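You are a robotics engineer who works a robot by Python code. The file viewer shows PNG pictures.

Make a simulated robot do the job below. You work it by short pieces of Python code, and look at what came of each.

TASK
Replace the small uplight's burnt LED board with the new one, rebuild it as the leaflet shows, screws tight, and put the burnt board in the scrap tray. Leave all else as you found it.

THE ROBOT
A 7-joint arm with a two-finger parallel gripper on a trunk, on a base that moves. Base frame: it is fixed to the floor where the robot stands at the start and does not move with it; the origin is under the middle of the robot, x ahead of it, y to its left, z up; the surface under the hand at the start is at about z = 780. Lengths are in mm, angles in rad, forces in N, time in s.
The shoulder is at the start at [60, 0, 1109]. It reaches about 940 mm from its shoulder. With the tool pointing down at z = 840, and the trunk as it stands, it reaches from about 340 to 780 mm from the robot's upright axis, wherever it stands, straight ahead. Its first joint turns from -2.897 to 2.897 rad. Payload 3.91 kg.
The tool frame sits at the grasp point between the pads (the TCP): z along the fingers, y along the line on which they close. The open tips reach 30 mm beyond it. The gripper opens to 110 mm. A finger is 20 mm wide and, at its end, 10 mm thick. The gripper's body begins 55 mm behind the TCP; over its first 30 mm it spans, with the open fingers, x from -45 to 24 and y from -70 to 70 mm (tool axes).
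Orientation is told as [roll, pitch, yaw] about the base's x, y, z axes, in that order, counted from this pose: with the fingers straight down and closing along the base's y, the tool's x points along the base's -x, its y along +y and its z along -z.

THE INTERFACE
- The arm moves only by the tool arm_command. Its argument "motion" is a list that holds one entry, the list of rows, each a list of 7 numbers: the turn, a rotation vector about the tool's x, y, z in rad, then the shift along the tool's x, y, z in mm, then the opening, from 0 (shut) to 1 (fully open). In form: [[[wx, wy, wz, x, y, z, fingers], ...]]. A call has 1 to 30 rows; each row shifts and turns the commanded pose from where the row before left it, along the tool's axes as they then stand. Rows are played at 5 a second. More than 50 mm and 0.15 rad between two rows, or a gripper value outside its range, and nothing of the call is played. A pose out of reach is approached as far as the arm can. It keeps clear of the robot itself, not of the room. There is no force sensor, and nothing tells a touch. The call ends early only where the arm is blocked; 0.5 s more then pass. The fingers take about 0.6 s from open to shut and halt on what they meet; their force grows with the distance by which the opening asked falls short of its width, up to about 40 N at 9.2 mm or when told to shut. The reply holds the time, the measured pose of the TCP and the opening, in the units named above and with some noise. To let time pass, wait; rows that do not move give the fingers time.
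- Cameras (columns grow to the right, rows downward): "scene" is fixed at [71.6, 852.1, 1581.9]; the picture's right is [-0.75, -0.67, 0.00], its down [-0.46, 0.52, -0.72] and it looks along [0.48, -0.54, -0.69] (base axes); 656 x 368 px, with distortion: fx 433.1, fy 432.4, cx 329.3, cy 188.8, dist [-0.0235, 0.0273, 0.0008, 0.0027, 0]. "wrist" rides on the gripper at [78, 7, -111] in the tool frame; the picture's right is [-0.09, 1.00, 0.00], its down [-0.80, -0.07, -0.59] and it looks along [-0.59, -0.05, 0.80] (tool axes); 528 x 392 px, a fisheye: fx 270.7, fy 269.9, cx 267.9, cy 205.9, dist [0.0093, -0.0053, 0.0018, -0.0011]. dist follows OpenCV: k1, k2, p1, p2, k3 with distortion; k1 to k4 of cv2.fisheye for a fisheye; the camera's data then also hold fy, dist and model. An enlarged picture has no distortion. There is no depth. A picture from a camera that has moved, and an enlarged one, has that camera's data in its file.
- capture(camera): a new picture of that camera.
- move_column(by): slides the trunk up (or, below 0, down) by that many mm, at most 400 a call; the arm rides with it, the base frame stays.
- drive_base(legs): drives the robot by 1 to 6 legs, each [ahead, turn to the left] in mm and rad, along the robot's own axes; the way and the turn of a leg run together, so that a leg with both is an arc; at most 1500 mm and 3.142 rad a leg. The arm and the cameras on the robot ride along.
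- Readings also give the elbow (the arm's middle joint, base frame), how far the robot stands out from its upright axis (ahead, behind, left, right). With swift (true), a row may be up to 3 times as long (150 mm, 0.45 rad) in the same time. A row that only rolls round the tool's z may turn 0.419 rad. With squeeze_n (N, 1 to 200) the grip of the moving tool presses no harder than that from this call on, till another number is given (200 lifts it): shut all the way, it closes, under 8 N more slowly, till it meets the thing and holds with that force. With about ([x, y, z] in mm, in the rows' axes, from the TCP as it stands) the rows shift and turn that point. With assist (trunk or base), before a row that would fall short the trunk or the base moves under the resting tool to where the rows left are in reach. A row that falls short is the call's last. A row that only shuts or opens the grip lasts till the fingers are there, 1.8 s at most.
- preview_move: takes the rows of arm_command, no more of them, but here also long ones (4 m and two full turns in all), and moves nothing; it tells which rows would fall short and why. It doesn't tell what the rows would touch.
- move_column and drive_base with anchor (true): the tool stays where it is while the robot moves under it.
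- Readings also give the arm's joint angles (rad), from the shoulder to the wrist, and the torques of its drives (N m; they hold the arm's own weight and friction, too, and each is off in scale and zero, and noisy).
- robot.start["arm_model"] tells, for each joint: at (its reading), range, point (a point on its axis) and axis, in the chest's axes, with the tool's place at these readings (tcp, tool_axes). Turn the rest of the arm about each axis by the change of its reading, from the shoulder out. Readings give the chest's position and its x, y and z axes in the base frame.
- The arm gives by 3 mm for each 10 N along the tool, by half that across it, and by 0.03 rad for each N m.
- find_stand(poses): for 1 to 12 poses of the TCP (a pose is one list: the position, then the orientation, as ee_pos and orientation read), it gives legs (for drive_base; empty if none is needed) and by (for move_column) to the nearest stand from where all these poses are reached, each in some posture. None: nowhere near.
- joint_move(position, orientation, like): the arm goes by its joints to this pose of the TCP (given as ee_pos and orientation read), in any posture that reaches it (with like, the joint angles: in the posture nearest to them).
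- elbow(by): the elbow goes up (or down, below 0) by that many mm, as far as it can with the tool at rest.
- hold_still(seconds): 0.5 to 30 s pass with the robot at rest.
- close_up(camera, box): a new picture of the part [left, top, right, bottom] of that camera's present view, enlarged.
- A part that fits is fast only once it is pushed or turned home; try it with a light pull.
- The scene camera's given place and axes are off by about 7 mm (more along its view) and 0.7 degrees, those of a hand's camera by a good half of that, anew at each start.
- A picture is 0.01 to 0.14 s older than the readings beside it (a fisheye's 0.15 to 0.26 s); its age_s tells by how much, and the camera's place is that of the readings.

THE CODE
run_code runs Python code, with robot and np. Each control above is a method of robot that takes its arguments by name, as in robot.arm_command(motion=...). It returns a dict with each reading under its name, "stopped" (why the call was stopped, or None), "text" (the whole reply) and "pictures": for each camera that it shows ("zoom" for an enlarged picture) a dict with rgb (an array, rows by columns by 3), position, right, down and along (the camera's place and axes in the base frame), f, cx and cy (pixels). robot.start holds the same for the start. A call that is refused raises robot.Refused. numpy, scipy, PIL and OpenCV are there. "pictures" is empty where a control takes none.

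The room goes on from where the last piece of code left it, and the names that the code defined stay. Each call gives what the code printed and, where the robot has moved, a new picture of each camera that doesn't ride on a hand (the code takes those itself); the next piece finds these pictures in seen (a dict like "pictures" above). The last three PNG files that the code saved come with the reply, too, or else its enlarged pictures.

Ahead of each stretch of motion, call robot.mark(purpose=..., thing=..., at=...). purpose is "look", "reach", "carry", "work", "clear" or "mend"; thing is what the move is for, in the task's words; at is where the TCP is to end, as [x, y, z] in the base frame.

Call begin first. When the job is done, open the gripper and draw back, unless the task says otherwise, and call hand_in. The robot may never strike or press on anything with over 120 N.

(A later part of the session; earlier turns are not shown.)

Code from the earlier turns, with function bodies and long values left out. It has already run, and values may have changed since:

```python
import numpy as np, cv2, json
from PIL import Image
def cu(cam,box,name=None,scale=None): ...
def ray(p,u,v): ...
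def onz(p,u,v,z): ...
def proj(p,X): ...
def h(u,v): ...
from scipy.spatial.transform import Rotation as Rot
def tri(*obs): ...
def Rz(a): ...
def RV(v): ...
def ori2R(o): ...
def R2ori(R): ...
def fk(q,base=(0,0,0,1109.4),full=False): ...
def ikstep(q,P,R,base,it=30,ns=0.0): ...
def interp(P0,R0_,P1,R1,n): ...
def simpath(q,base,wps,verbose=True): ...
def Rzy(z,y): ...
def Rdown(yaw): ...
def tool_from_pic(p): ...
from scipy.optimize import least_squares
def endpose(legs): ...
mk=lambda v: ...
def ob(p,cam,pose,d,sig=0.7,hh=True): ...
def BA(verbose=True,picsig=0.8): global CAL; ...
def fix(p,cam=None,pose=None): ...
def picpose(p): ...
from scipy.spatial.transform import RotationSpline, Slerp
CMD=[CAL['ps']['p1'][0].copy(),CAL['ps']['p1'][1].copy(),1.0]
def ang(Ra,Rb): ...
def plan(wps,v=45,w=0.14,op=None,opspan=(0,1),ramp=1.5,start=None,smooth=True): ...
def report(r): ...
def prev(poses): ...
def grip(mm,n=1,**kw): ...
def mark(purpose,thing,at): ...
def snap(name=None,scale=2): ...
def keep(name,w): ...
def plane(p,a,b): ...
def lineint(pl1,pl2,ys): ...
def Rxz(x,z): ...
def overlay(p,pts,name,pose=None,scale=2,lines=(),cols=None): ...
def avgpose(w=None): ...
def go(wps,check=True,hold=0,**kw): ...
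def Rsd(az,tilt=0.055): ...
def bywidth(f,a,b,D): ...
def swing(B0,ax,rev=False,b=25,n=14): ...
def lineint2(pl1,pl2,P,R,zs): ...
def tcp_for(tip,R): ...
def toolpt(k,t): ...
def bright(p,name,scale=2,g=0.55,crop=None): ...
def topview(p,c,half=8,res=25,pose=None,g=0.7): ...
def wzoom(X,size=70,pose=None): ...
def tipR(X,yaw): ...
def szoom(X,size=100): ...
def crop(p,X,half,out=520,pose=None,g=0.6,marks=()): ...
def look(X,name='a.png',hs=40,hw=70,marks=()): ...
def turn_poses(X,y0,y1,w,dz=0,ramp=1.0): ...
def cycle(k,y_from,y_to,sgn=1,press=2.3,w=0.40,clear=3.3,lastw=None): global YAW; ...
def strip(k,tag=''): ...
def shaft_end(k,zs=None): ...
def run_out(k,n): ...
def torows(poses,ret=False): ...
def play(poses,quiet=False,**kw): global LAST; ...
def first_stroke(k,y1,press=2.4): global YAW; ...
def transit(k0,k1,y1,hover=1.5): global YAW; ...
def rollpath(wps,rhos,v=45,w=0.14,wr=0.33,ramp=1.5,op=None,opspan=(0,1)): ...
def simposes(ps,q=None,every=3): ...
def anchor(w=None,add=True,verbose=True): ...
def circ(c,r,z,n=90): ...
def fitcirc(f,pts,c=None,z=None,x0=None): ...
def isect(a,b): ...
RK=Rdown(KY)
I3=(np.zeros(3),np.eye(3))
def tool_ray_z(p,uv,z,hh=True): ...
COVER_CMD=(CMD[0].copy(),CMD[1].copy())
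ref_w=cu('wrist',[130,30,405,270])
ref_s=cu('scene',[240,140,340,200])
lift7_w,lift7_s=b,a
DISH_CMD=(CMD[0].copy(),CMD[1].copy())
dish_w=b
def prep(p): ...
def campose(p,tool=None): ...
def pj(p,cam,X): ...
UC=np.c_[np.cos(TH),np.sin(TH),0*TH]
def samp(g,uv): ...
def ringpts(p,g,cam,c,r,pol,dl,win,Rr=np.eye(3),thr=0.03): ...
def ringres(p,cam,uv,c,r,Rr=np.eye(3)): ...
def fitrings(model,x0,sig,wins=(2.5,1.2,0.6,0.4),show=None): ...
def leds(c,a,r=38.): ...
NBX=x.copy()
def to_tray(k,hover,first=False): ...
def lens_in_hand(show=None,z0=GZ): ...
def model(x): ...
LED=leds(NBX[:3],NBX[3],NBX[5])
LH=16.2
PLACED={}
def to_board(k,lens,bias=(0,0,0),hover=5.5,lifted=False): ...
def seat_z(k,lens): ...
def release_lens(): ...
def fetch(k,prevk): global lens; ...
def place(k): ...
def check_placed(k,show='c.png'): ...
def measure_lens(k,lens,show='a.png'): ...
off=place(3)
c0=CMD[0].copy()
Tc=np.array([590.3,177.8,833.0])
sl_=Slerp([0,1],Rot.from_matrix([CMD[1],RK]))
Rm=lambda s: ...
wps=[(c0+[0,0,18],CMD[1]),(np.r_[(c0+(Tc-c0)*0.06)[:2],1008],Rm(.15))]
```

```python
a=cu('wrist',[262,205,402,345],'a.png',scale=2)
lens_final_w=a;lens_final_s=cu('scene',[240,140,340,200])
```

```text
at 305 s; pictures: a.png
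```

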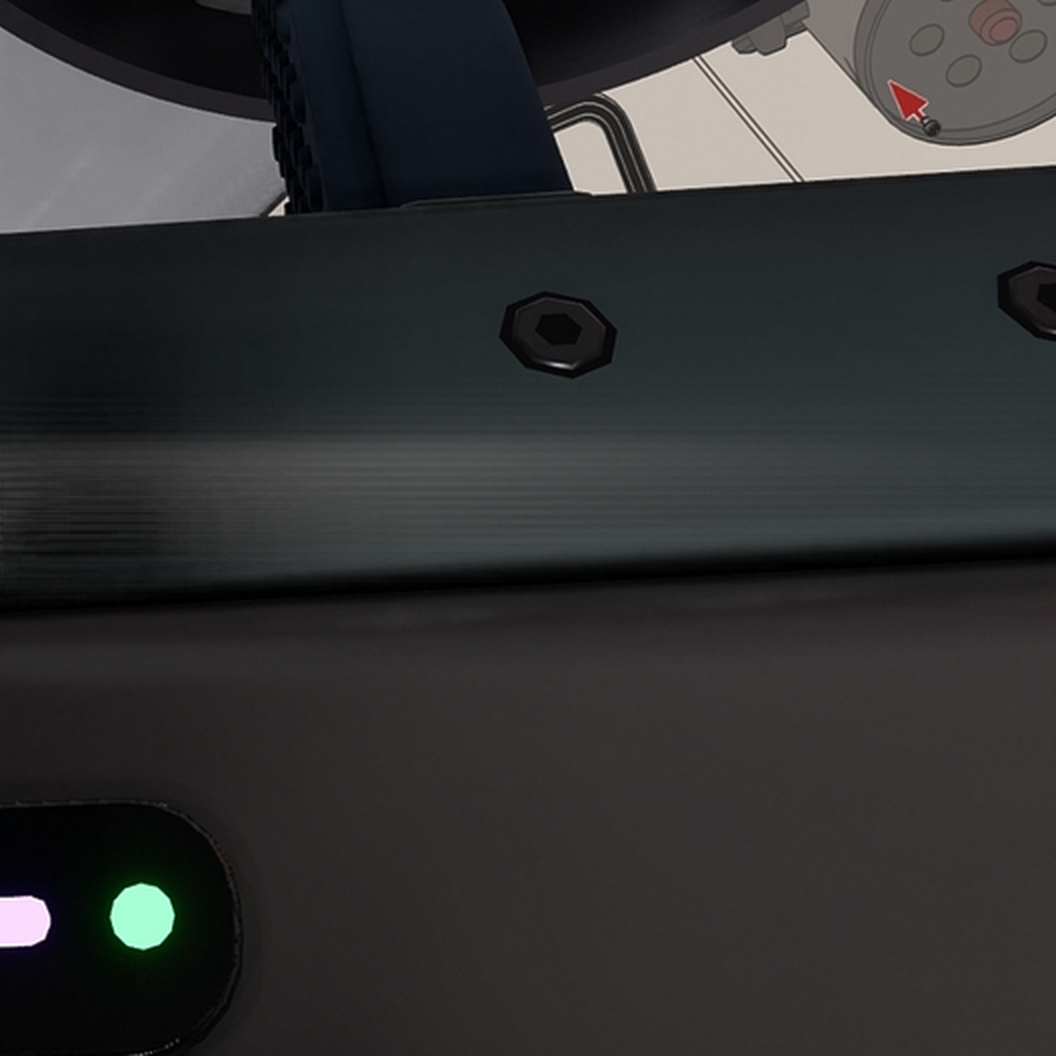

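```python
a=wzoom(np.array([639,391,932.]),130);bright(a,'a.png',2,0.8);lens_final_w=a
s=szoom(np.array([590,178,800.]),84);bright(s,'b.png',2,0.55)
```

```text
at 305 s; pictures: a.png, b.png
```

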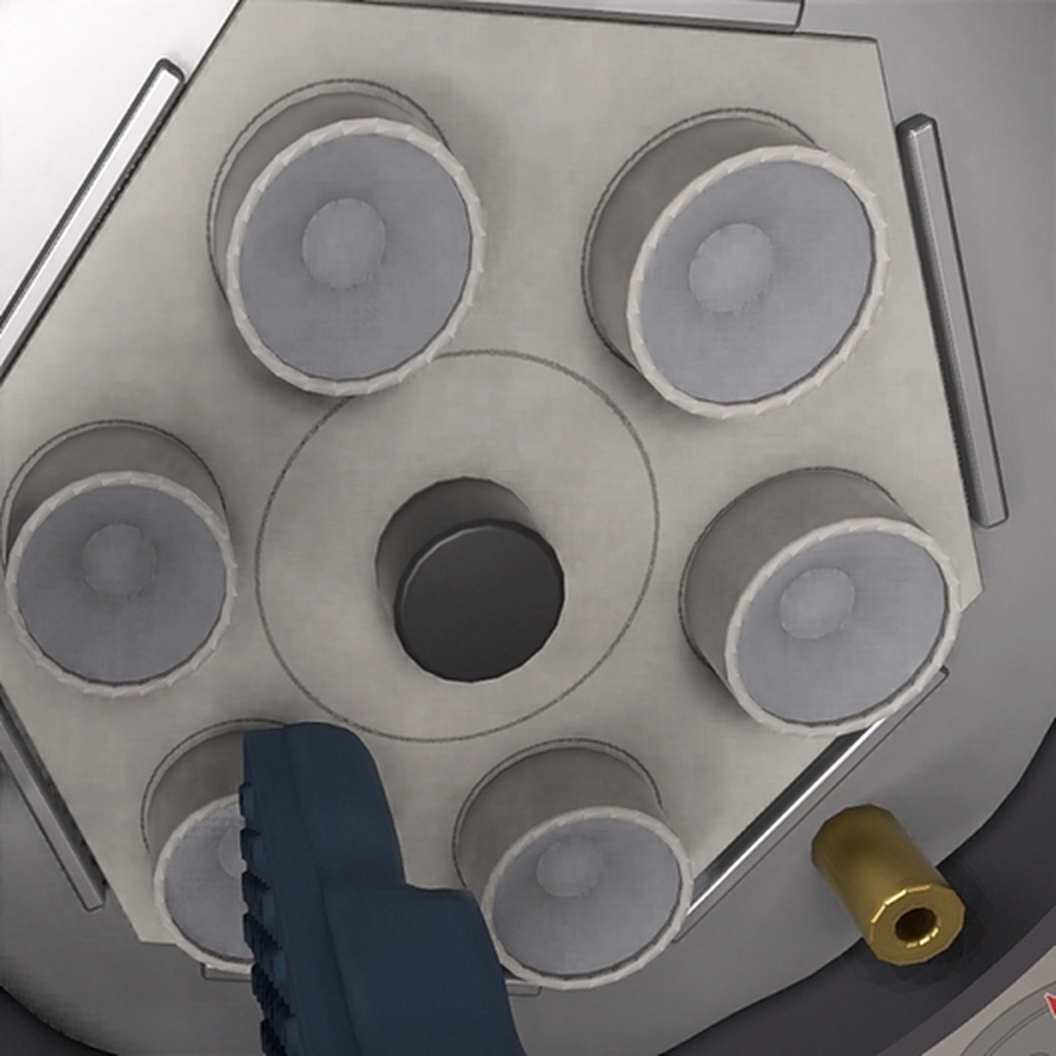

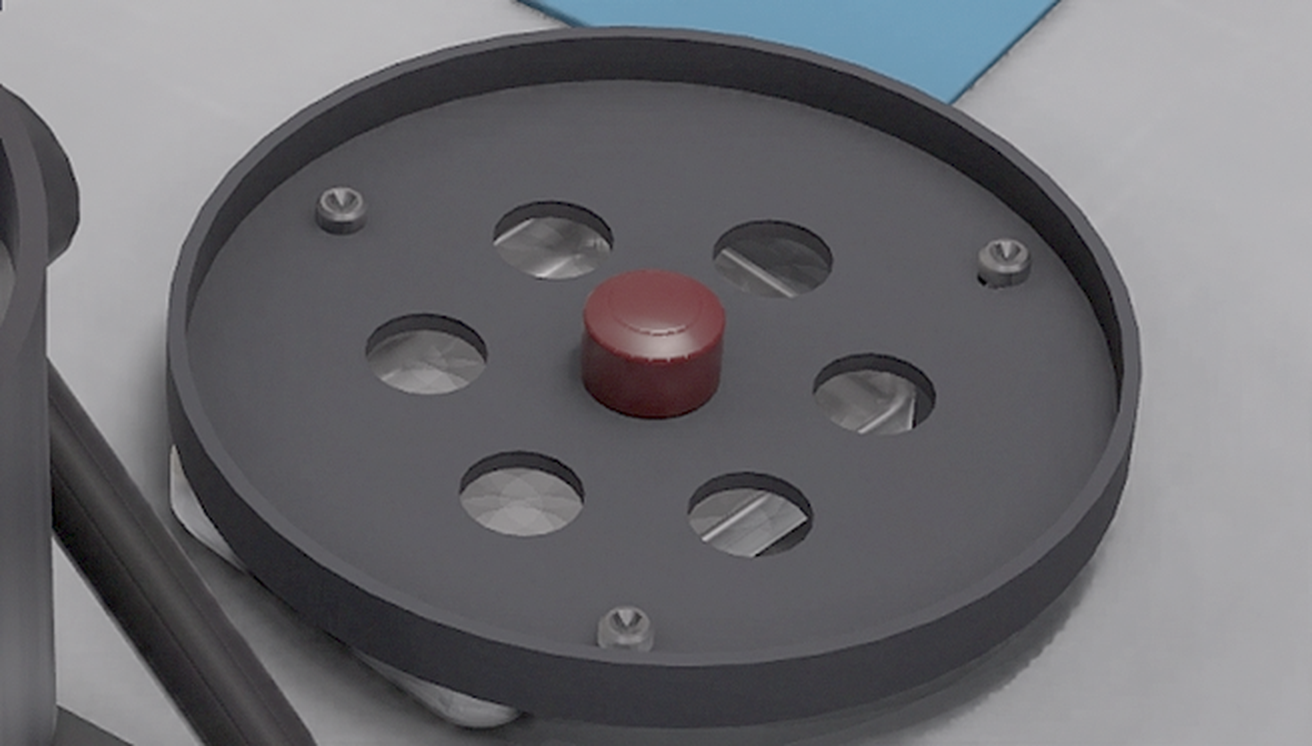

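```python
c0=CMD[0].copy();Tc=np.array([590.3,177.8,833.0]);sl_=Slerp([0,1],Rot.from_matrix([CMD[1],RK]));Rm=lambda s:sl_(s).as_matrix()
mark('reach','cover',Tc)
wps=[(np.r_[(c0+(Tc-c0)*0.55)[:2],992],Rm(.55)),(np.r_[(Tc+(c0-Tc)*0.04)[:2],905],RK),(Tc+[0,0,22],RK)]
ps=plan(wps,op=36);print(prev(ps))
play(ps+[ps[-1]]*2)
w=snap();anchor(w)
a=cu('wrist',[130,30,405,270]);bright(a,'a.png',2,0.55)
```

```text
every row is in reach
t 307.5 ee [589.2 179.1 851.9] dP [-1.1  1.3 -3.1] dR(mrad) [ 0.27 -2.99 -1.  ] open 36.0 q [ 0.75  0.7   0.11  2.1  -0.21  0.35 -0.48] tau [ -0.74 -18.56   0.26  -2.89  -0.05  -0.05   0.1 ] elbow [ 452.7  243.8 1374. ] trunk [-555.0, 55.0] 
anchor [-0.05  0.11 -0.23  0.07 -0.26 -0.11] | residual now [-0.45  0.87 -1.84] [-0.37 -2.4  -0.7 ]
at 307 s; pictures: scene, a.png
```

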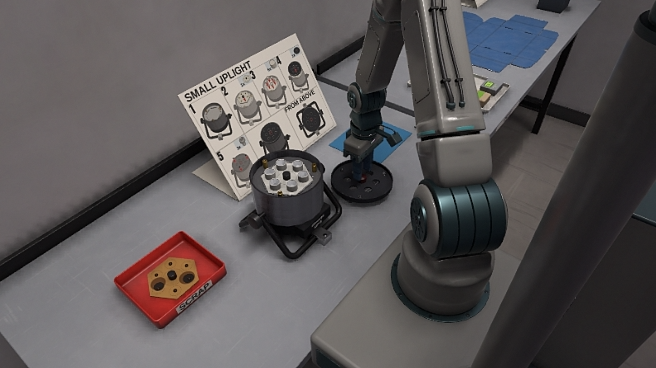

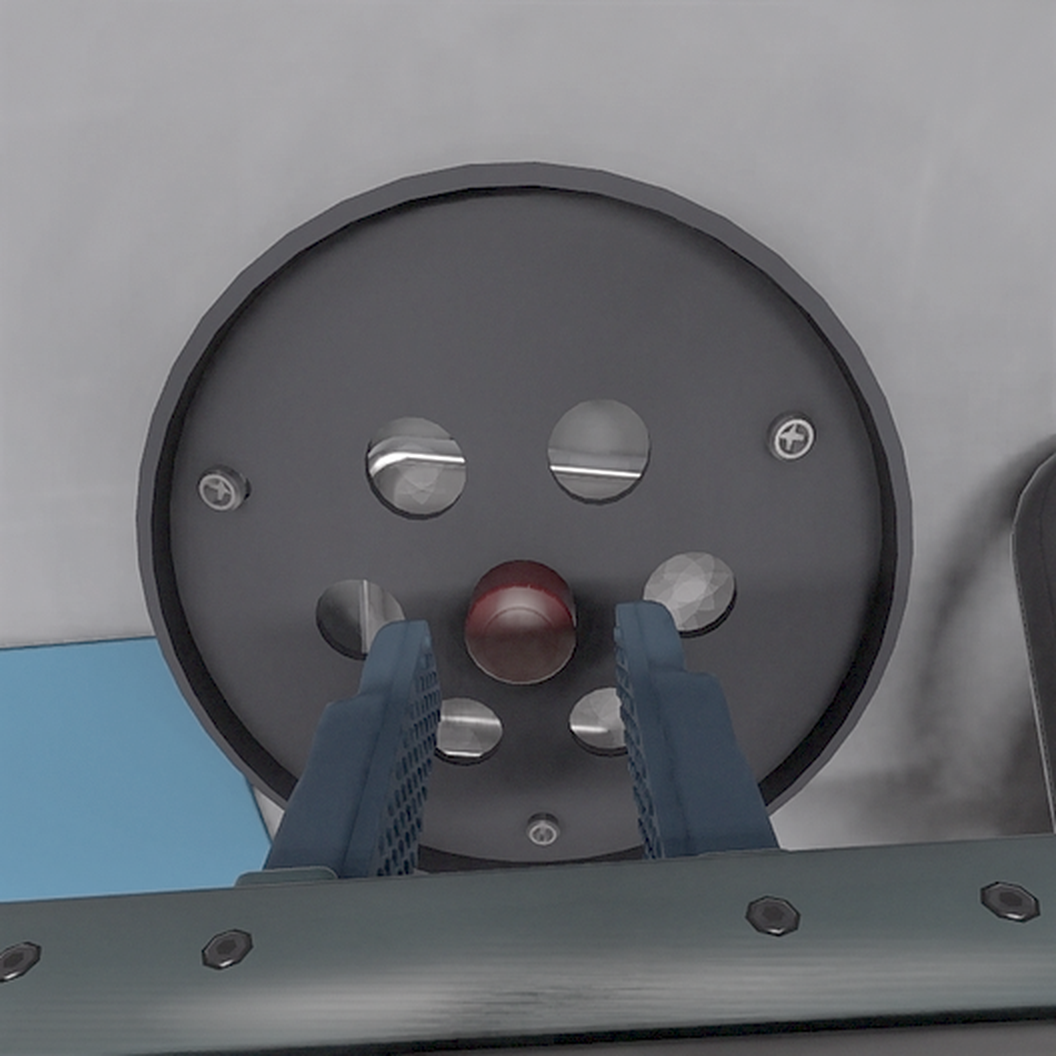

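```python
print(UC.shape)
ims=[]
for X in ([564.1,115.2,801],[553.2,230.7,803.9],[656,183,804]):
    z=wzoom(np.array(X),44);ims.append((255*(z['rgb']/255.)**.55).astype(np.uint8))
Image.fromarray(np.hstack(ims)).save('a.png')
bright(ref_w,'b.png',2,.55)
```

```text
(72, 3)
at 307 s; pictures: a.png, b.png
```

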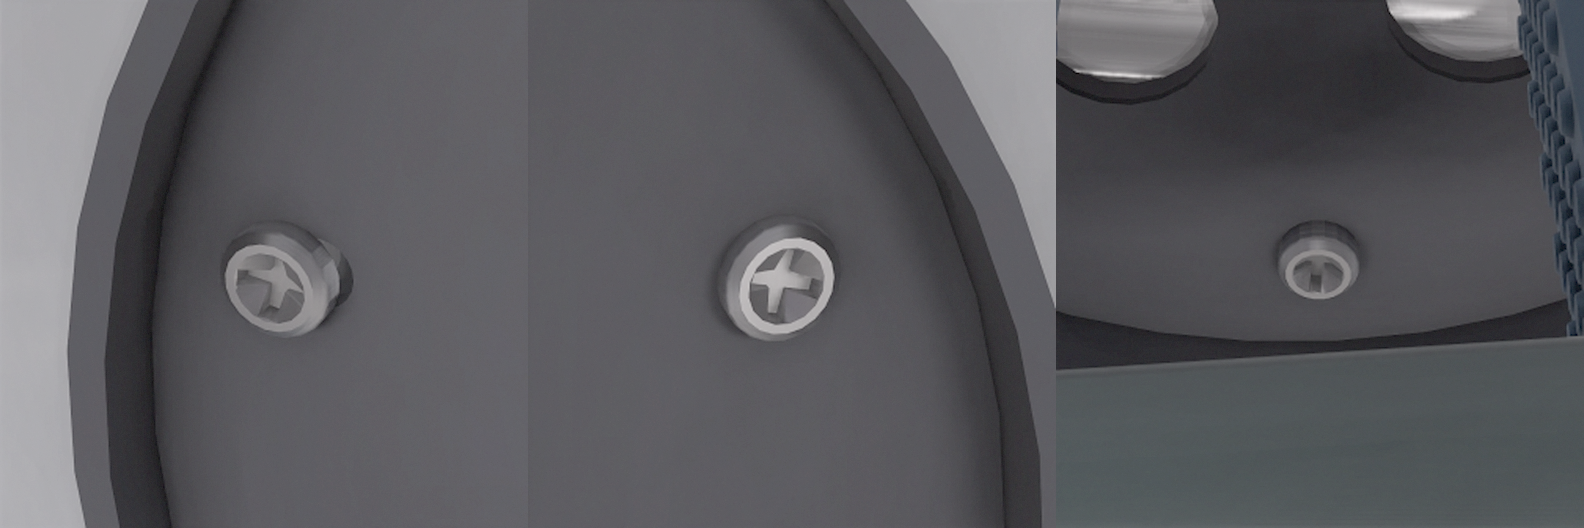

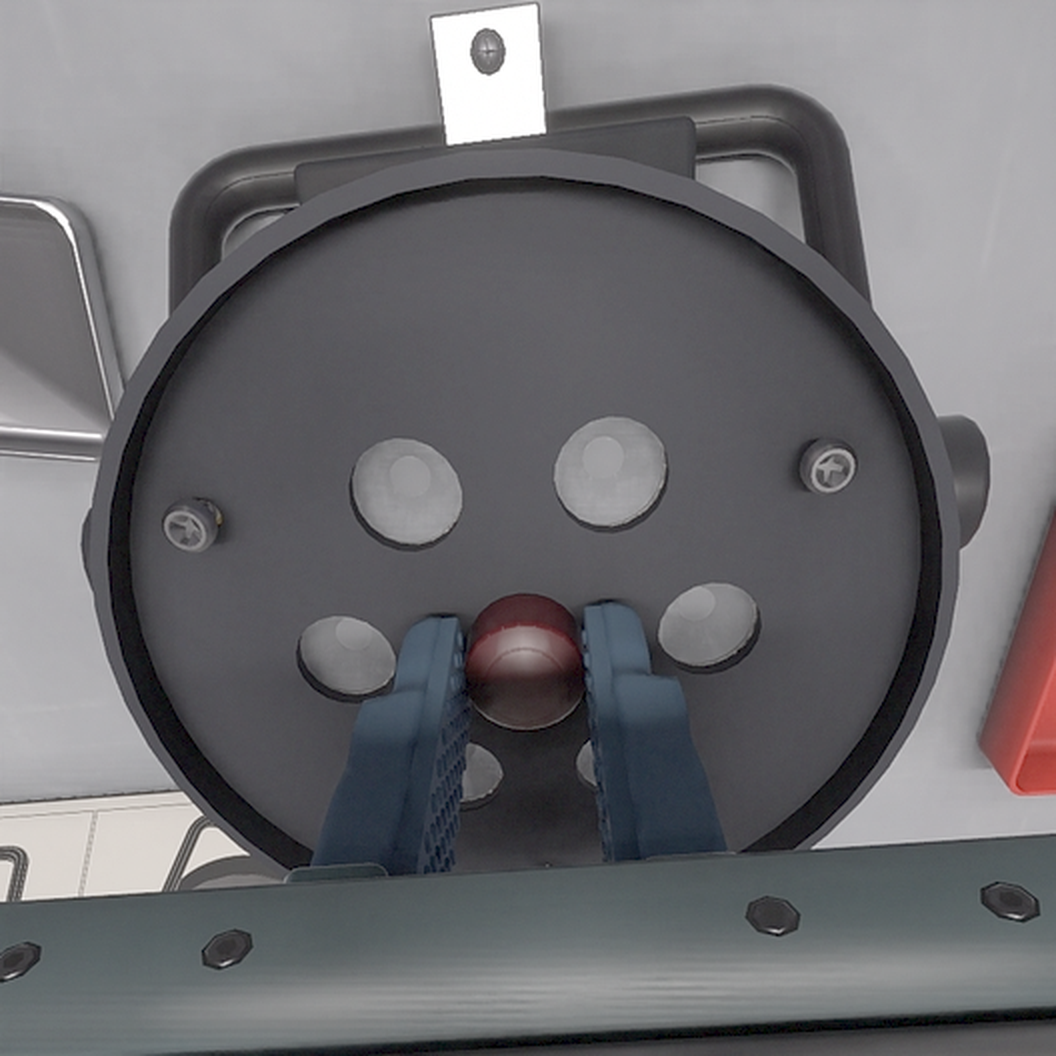

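```python
def sub(p,u,v,half=40,out=400,g=.55):
    im=p['rgb'];M=np.array([[out/2/half,0,out/2-u*out/2/half],[0,out/2/half,out/2-v*out/2/half]])
    return (255*(cv2.warpAffine(im,M,(out,out),flags=cv2.INTER_CUBIC)/255.)**g).astype(np.uint8)
cov_w=cu('wrist',[130,30,405,270])
r1=np.hstack([sub(ref_w,98,262),sub(lift7_w,98,262),sub(dish_w,98,262),sub(cov_w,112,244)])
r2=np.hstack([sub(ref_w,413,233),sub(lift7_w,413,233),sub(dish_w,413,233),sub(cov_w,396,219)])
Image.fromarray(np.vstack([r1,r2])).save('a.png')
# cover geometry from ref_w in the tool frame
for nm,p,z in (('ref',ref_w,33.3),):
    cam=campose(p,I3)
    for uv in ((407,493),(610,474),(347,657),(709,627)):
        u,v=h(*uv);d=cam[1]@np.array([(u-p['cx'])/p['f'],(v-p['cy'])/p['f'],1]);X=cam[0]+d*(z-cam[0][2])/d[2];print(X,np.hypot(*X[:2]),np.degrees(np.arctan2(X[1],X[0])))
    for uv in ((350,493),(463,493),(554,474),(667,474)):
        u,v=h(*uv);d=cam[1]@np.array([(u-p['cx'])/p['f'],(v-p['cy'])/p['f'],1]);X=cam[0]+d*(z-cam[0][2])/d[2];print(X)
```

```text
[ 33.25 -18.68  33.3 ] 38.1390707779189 -29.32163658359309
[33.32 18.55 33.3 ] 38.132477619336555 29.109375226632885
[  0.63 -37.43  33.3 ] 37.43032038628928 -89.0409567285671
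[ 0.82 37.68 33.3 ] 37.68785788901018 88.75313593240938
[ 34.2  -29.11  33.3 ]
[32.32 -8.43 33.3 ]
[34.23  8.46 33.3 ]
[32.38 28.82 33.3 ]
at 307 s; pictures: a.png
```

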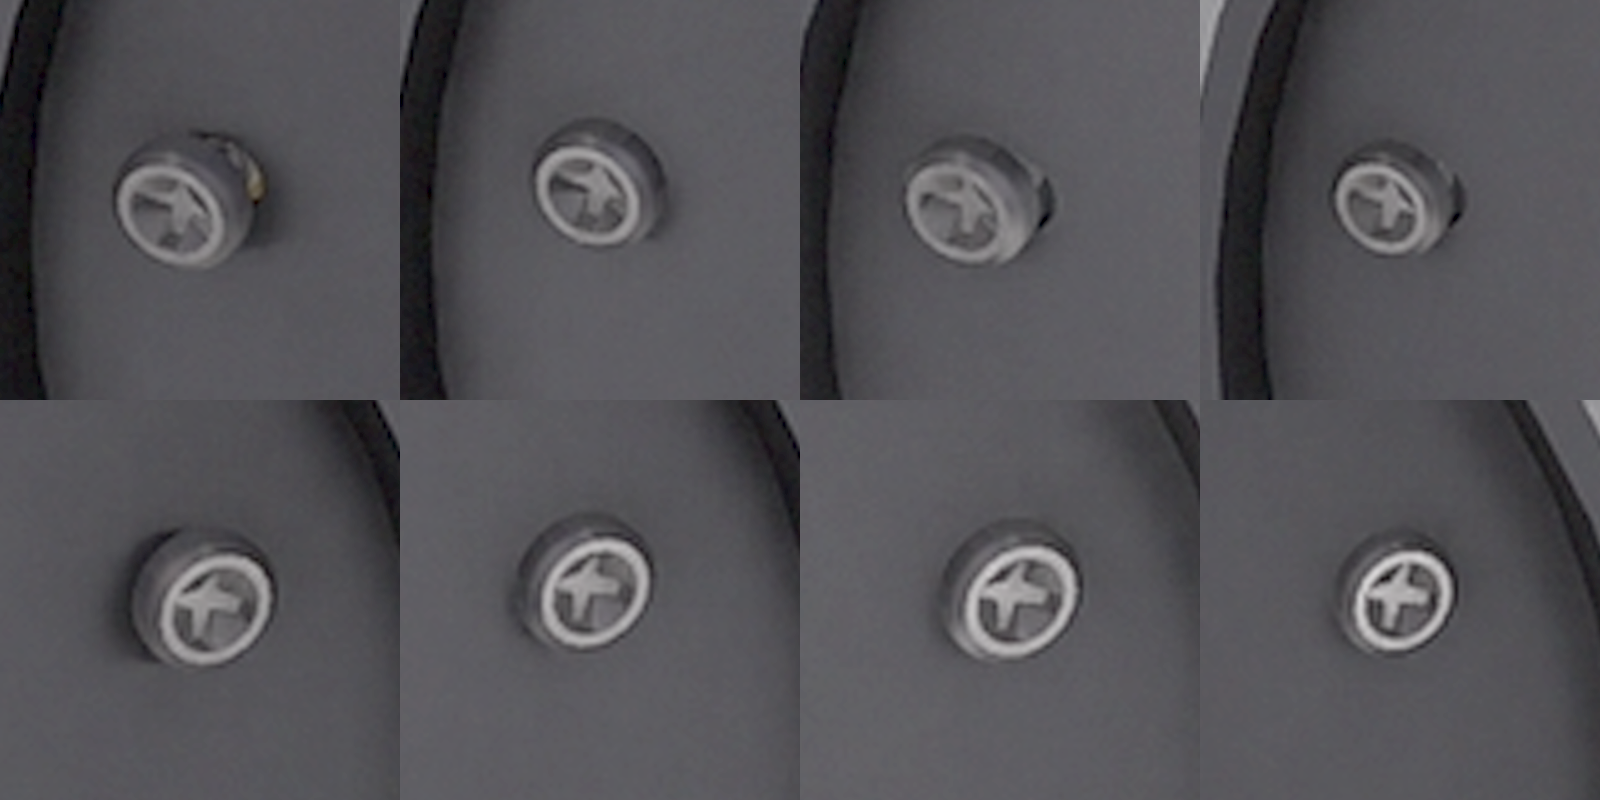

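```python
CG=dict(rw=37.8,r=10.3,ro=81.4,ri=77.3,hr=9.8)
def cover_rings(P,R,cam,G):
    """cover frame: z up, x toward screw B. returns list (centre,r,pol,mask)"""
    out=[];U=UC@R.T
    for k in range(6):
        a=np.radians(30+60*k);c=P+R@np.array([G['rw']*np.cos(a),G['rw']*np.sin(a),0])
        t=cam[0]-c;t=t-R[:,2]*(t@R[:,2]);n=np.linalg.norm(t);s=(U@t)/n
        out.append((c,G['r'],-2,s>0.25));out.append((c,G['r'],2,(s<-0.55)&(n>25)))
    c=P+R[:,2]*G['hr']
    out.append((c,G['ri'],2,np.ones(72,bool)))
    return out
def edgepts(p,g,cam,c,r,pol,mask,R,win,dl=0.35,thr=0.06):
    U=(UC@R.T)[mask];ds=np.arange(-win,win+1e-6,0.04)
    if len(U)==0: return np.zeros((0,2))
    def I(off): return samp(g,pj(p,cam,(c+U[:,None,:]*(r+ds+off)[None,:,None]).reshape(-1,3))).reshape(len(U),-1)
    sc=pol/2*(I(dl)-I(-dl));j=sc.argmax(1);ok=(sc.max(1)>thr)&(j>0)&(j<len(ds)-1)
    uv=pj(p,cam,c+U*(r+ds[j])[:,None]);H_,W_=g.shape
    ok&=(uv[:,0]>2)&(uv[:,0]<W_-3)&(uv[:,1]>2)&(uv[:,1]<H_-3)
    return uv[ok]
def fitcover(views,P0,R0,sig=(3,3,3,30,30,40),free=(),show=None,wins=(2.5,1.5,.8,.5,.4)):
    x=np.zeros(6+len(free));gs=[prep(p) for p,_ in views];sg=np.r_[sig,[1.0]*len(free)]
    def un(x):
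        G=dict(CG);G.update({k:CG[k]+x[6+i] for i,k in enumerate(free)});return P0+x[:3],RV(x[3:6]/1000)@R0,G
    for win in wins:
        P,R,G=un(x);E=[[edgepts(p,g,cam,c,r,pol,m,R,win) for c,r,pol,m in cover_rings(P,R,cam,G)] for (p,cam),g in zip(views,gs)]
        def res(y,raw=False):
            P,R,G=un(y);o=[]
            for (p,cam),e in zip(views,E):
                for (c,r,pol,m),uv in zip(cover_rings(P,R,cam,G),e): o.append(ringres(p,cam,uv,c,r,R)/(0.12 if r<20 else 0.2))
            return o if raw else np.concatenate(o+[y/sg])
        x=least_squares(res,x,loss='cauchy',f_scale=max(1,win*2)).x
    inl=[int((np.abs(r)<2).sum()) for r in res(x,True)];P,R,G=un(x)
    if show:
        L=[]
        for p,cam in views:
            im=cv2.resize((255*(p['rgb']/255.)**.55).astype(np.uint8),None,fx=1.5,fy=1.5,interpolation=cv2.INTER_CUBIC)
            for c,r,pol,m in cover_rings(P,R,cam,G)+[(P+R[:,2]*G['hr'],G['ro'],0,None),(P+R[:,2]*13,12,0,None)]:
                for u,v in pj(p,cam,c+(UC@R.T)[::2]*r): cv2.circle(im,(int(round(((u+.5)*1.5-.5)*16)),int(round(((v+.5)*1.5-.5)*16))),14,(255,0,255),-1,cv2.LINE_AA,4)
            L.append(im)
        H_=max(i.shape[0] for i in L);Image.fromarray(np.hstack([np.pad(i,((0,H_-i.shape[0]),(0,0),(0,0))) for i in L])).save(show)
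    return P,R,G,inl
def rpy(R): return np.degrees(np.r_[np.arcsin(R[2,1]),-np.arcsin(R[2,0]),np.arctan2(R[1,0],R[0,0])])
Tref=(np.array([638.9,391.3,978.5]),RK)
P,R,G,inl=fitcover([(ref_w,campose(ref_w,Tref)),(ref_s,campose(ref_s))],np.array([639,390.8,945.2]),Rz(np.radians(5)),free=('rw','r','ri','hr'),show='a.png');print(P,rpy(R),G,inl)
```

```text
[639.87 391.21 943.64] [ 0.31 -0.16  5.45] {'rw': np.float64(38.182139051197694), 'r': np.float64(10.468579128152397), 'ro': 81.4, 'ri': np.float64(79.30195490350678), 'hr': np.float64(9.824950985535201)} [9, 0, 31, 20, 30, 23, 30, 22, 29, 16, 14, 12, 44, 30, 19, 20, 22, 13, 13, 18, 16, 20, 11, 6, 2, 42]
at 307 s; pictures: a.png
```

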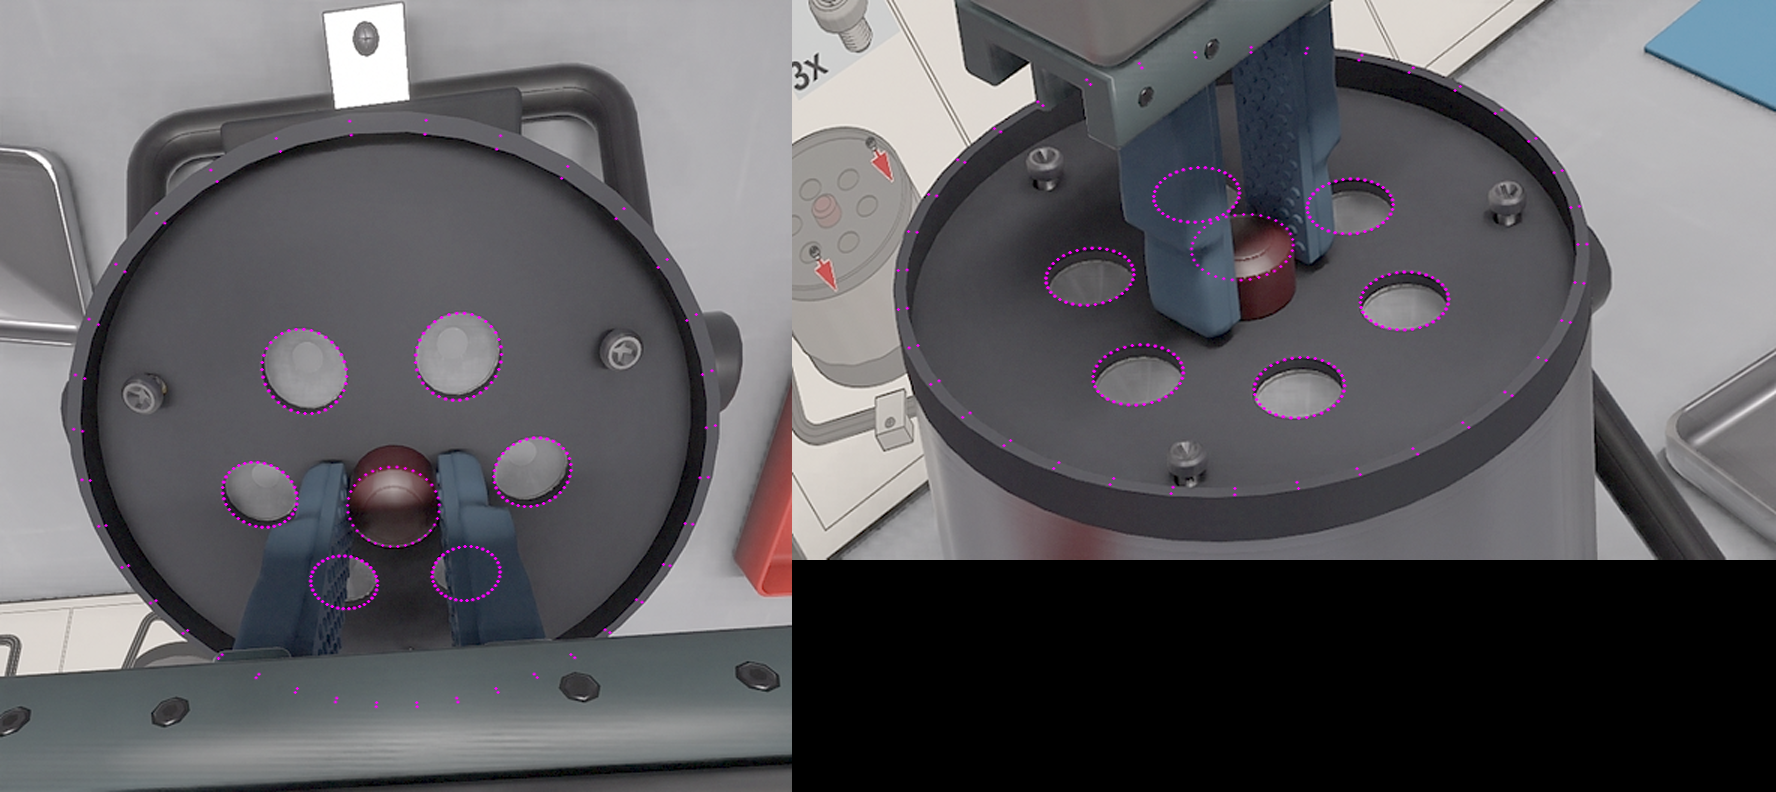

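```python
rl=np.mean([np.linalg.norm(LED[k][:2]-NBX[:2]) for k in range(6)]);print('LED radius',rl)
CG.update(rw=rl,r=10.35,ri=78.3,ro=82.0)
Pr,Rr_,G,inl=fitcover([(ref_w,campose(ref_w,Tref))],np.array([639,390.8,945.2]),Rz(np.radians(5)),free=('r','ri','hr'));print('ref wrist',Pr,rpy(Rr_),G,inl)
CG.update({k:float(G[k]) for k in ('r','ri','hr')})
Ps_,Rs_,G,inl=fitcover([(ref_s,campose(ref_s))],np.array([639,390.8,945.2]),Rz(np.radians(5)),sig=(3,3,.3,5,5,40));print('ref scene',Ps_,rpy(Rs_),inl)
T0=avgpose();cov_s=szoom(np.array([590,178,800.]),84)
P1,R1,G,inl=fitcover([(cov_w,campose(cov_w,T0))],np.array([590.3,177.8,799]),Rz(np.radians(5)),show='a.png');print('now wrist',P1,rpy(R1),inl)
P2,R2,G,inl=fitcover([(cov_s,campose(cov_s))],np.array([590.3,177.8,P1[2]]),R1,sig=(3,3,.3,10,10,40),show='b.png');print('now scene',P2,rpy(R2),inl)
print('T0',T0[0],'cmd',CMD[0],'rel in tool',T0[1].T@(P1-T0[0]),'ref rel',RK.T@(Pr-Tref[0]))
```

```text
LED radius 38.136446685477786
ref wrist [639.69 391.24 943.93] [-0.07 -0.06  5.42] {'rw': np.float64(38.136446685477786), 'r': np.float64(10.459849642464706), 'ro': 82.0, 'ri': np.float64(79.23224748237578), 'hr': np.float64(9.900967401055002)} [9, 0, 31, 23, 30, 22, 30, 23, 29, 20, 14, 12, 52]
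ref scene [640.96 390.55 942.56] [ 0.1  -0.01  5.09] [30, 21, 30, 21, 31, 22, 28, 22, 18, 16, 6, 2, 56]
now wrist [592.01 177.88 798.23] [ 1.54 -0.6   5.36] [19, 13, 29, 17, 29, 23, 28, 23, 22, 17, 26, 17, 52]
now scene [592.73 176.22 797.  ] [ 1.66 -0.48  5.47] [30, 22, 30, 22, 17, 23, 16, 23, 15, 15, 10, 0, 58]
T0 [589.76 178.8  852.96] cmd [590.21 177.93 854.8 ] rel in tool [-2.02 -1.11 54.74] ref rel [-0.78 -0.14 34.57]
at 307 s; pictures: a.png, b.png
```

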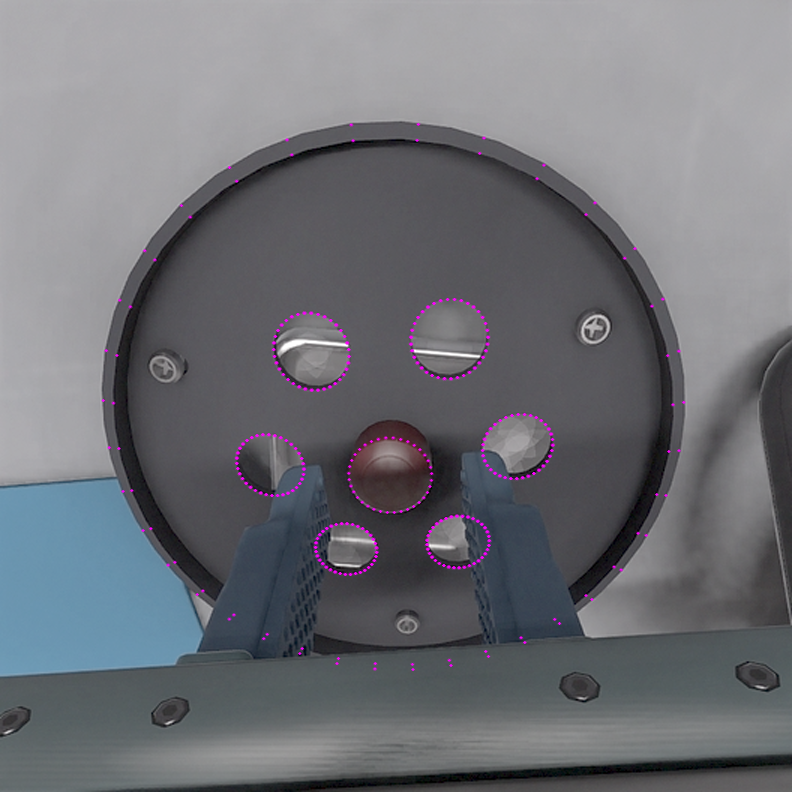

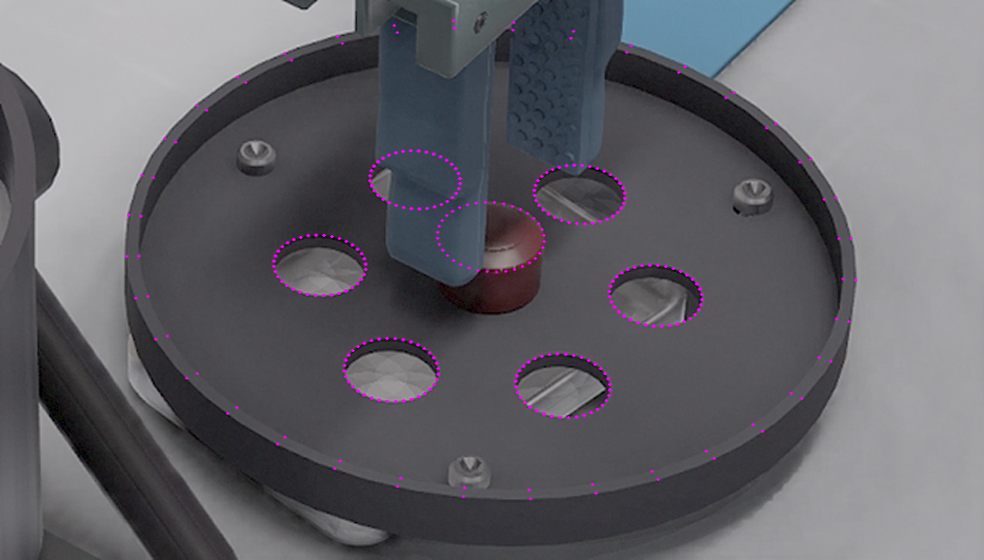

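```python
HREF=(RK.T@(Pr-Tref[0]),RK.T@Rr_)
Rg_=R1@HREF[1].T;Pg_=P1-Rg_@np.array([-0.5,-0.14,34.2])
Tg=CMD[0]+(Pg_-T0[0]);Rgc=Rg_@T0[1].T@CMD[1];print(Tg,Rot.from_matrix(Rgc@RK.T).as_rotvec())
mark('reach','cover',Tg)
go([(Tg,Rgc)],v=9,ramp=0.5,hold=1,quiet=True)
grip(0,squeeze_n=25)
def cover_in_hand(show=None):
    a=cu('wrist',[130,30,405,270]);P,R,G,inl=fitcover([(a,campose(a,I3))],HREF[0],HREF[1],show=show)
    print('in hand',P,'d',P-HREF[0],'rot mrad (tool axes)',1000*Rot.from_matrix(R@HREF[1].T).as_rotvec(),sum(inl));return P,R,a
Hn=cover_in_hand('a.png')
```

```text
[591.72 176.12 834.25] [ 0.03 -0.   -0.  ]
t 309.3 ee [591.1 176.2 835. ] dP [-0.62  0.08  0.75] dR(mrad) [ 0.75 -3.9  -0.6 ] open 23.0 q [ 0.79  0.76  0.14  2.07 -0.2   0.33 -0.51] tau [ -0.68 -18.86   0.41  -2.42  -0.02   0.07   0.08] elbow [ 453.3  227.5 1356.8] trunk [-555.0, 55.0] 
in hand [-1.23 -0.15 36.06] d [-0.45 -0.01  1.49] rot mrad (tool axes) [ 0.19  0.92 -2.36] 284
at 309 s; pictures: scene, a.png
```

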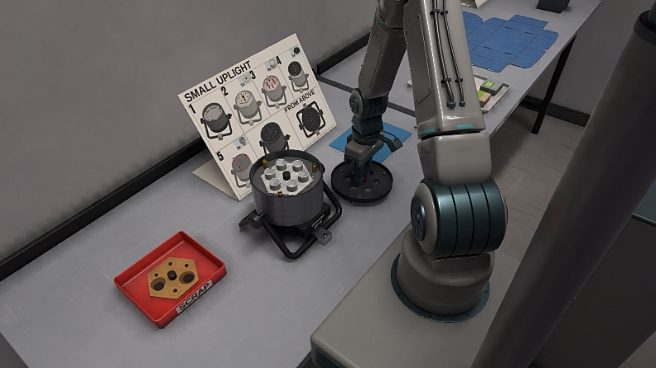

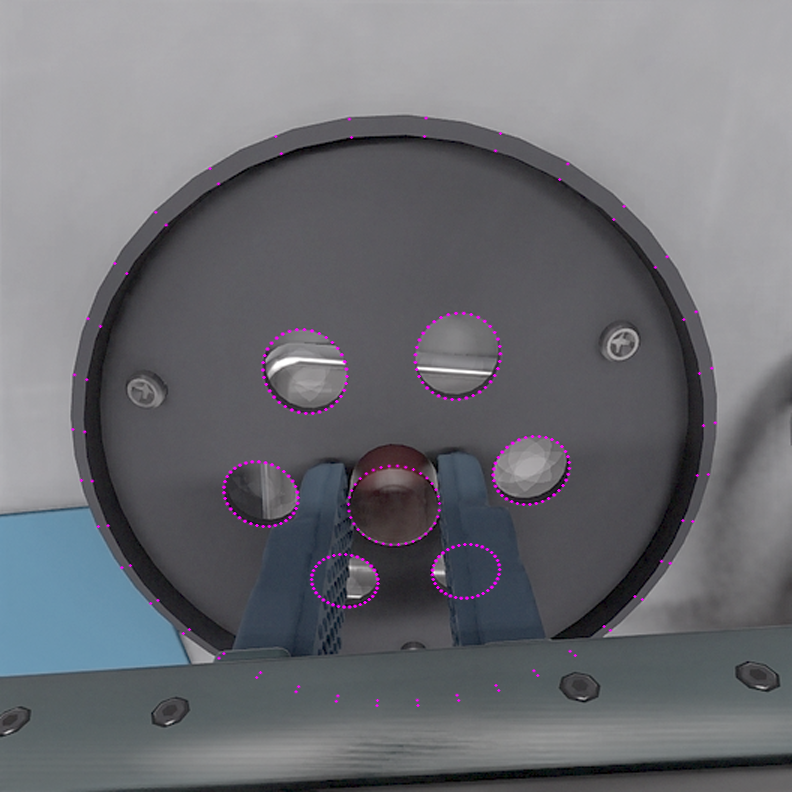

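```python
Hn_=Hn
def cover_target(H,dz=0):
    R=Rr_@H[1].T
    # level cover, same yaw as at the start
    R=Rz(np.radians(rpy(Rr_)[2]))@H[1].T
    return Pr+[0,0,dz]-R@H[0],R
Pt,Rt=cover_target(Hn);print(Pt,Rot.from_matrix(Rt@RK.T).as_rotvec())
c0=CMD[0].copy();mark('carry','cover',Pt)
go([(c0+[0,0,30],None)],v=12,ramp=1.5,hold=2)
Hn=cover_in_hand('a.png')
def screws_w(name='b.png',size=40):
    ims=[];zs=[]
    P,R=picpose(snap())
    for a in (-120,120,0):
        X=P+R@(Hn[0]+Hn[1]@np.array([65.7*np.cos(np.radians(a)),65.7*np.sin(np.radians(a)),4]))
        z=wzoom(X,size);zs.append(z);ims.append((255*(z['rgb']/255.)**.55).astype(np.uint8))
    Image.fromarray(np.hstack(ims)).save(name);return zs
zs=screws_w()
```

```text
[638.46 391.23 979.99] [ 0.  0. -0.]
t 310.8 ee [591.  176.6 864.7] dP [-0.72  0.48  0.45] dR(mrad) [ 0.75 -3.9  -0.6 ] open 23.0 q [ 0.81  0.69  0.16  2.09 -0.19  0.39 -0.52] tau [ -0.37 -18.29   0.73  -3.36  -0.06  -0.03   0.03] elbow [ 438.4  235.6 1378.7] trunk [-555.0, 55.0] 
in hand [-1.23 -0.14 36.06] d [-0.46 -0.01  1.49] rot mrad (tool axes) [-0.26  0.75 -2.75] 256
at 311 s; pictures: scene, a.png, b.png
```

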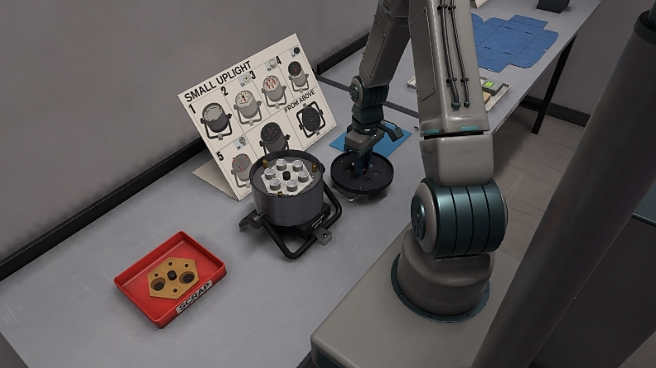

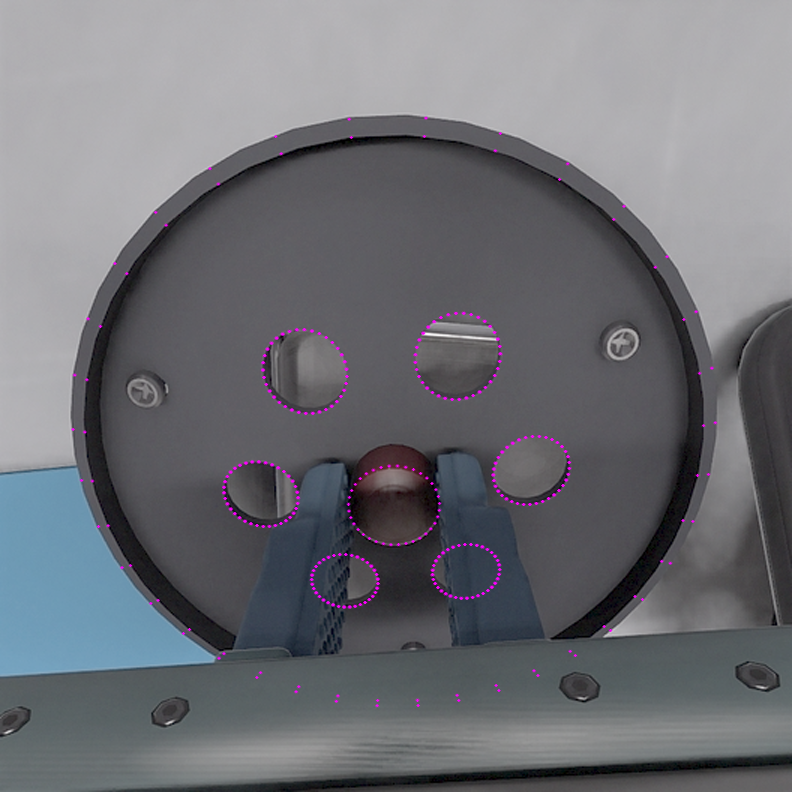

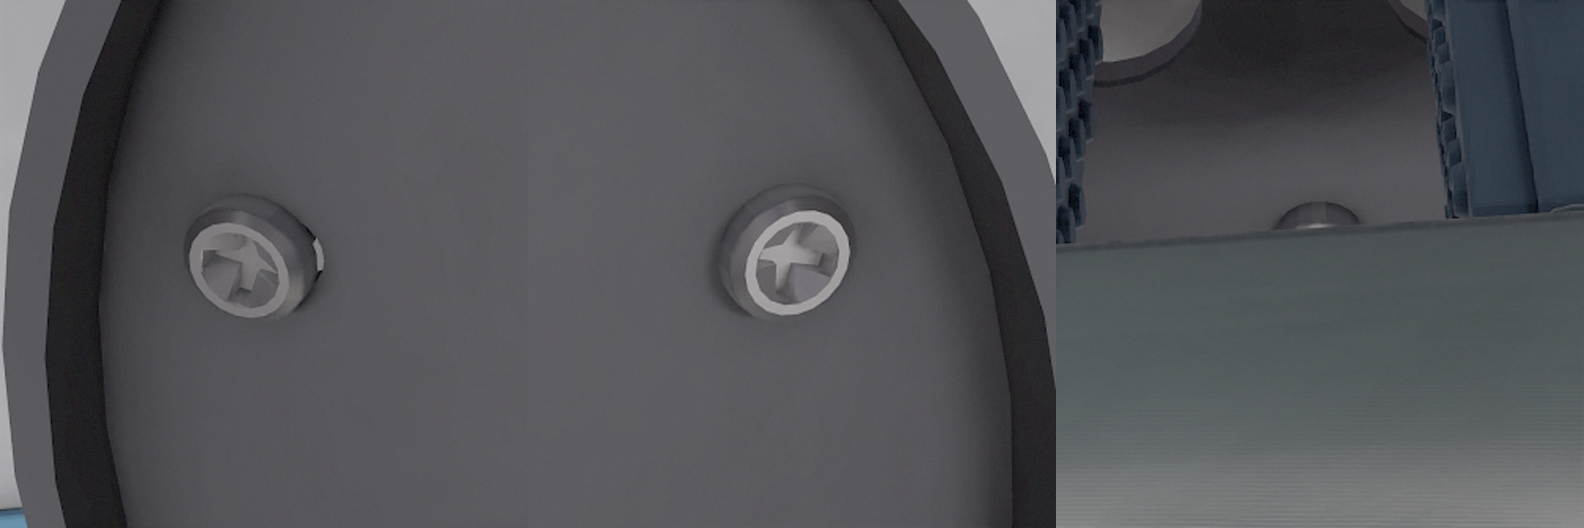

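```python
Pt,Rt=cover_target(Hn);c0=CMD[0].copy();mark('carry','cover',Pt)
wps=[(np.r_[c0[:2]+(Pt-c0)[:2]*0.02,950],Rt),(np.r_[c0[:2]+(Pt-c0)[:2]*0.2,1014],Rt),(np.r_[c0[:2]+(Pt-c0)[:2]*0.75,1026],Rt),(Pt+[0,0,26],Rt)]
go(wps,v=26,ramp=3,hold=2)
w=snap();anchor(w)
Hn=cover_in_hand('a.png');zs=screws_w()
hs=cu('scene',[240,125,340,195]);bright(hs,'c.png',2,.55)
```

```text
t 314.7 ee [ 637.8  391.7 1006.6] dP [-0.66  0.46  0.61] dR(mrad) [ 4.31 -1.88  2.75] open 23.0 q [ 0.39  0.33  0.3   2.14 -0.14  0.69 -0.01] tau [  0.22 -14.84   1.15  -5.19   0.08  -0.01   0.04] elbow [ 385.3  373.9 1456.7] trunk [-555.0, 55.0] 
anchor [-0.03  0.04  0.12  0.3  -0.12  0.2 ] | residual now [-0.22  0.41  1.02] [ 3.62 -1.58  2.55]
in hand [-1.24 -0.13 36.05] d [-0.46  0.01  1.48] rot mrad (tool axes) [-0.35  1.32 -2.87] 268
at 315 s; pictures: scene, a.png, b.png, c.png
```

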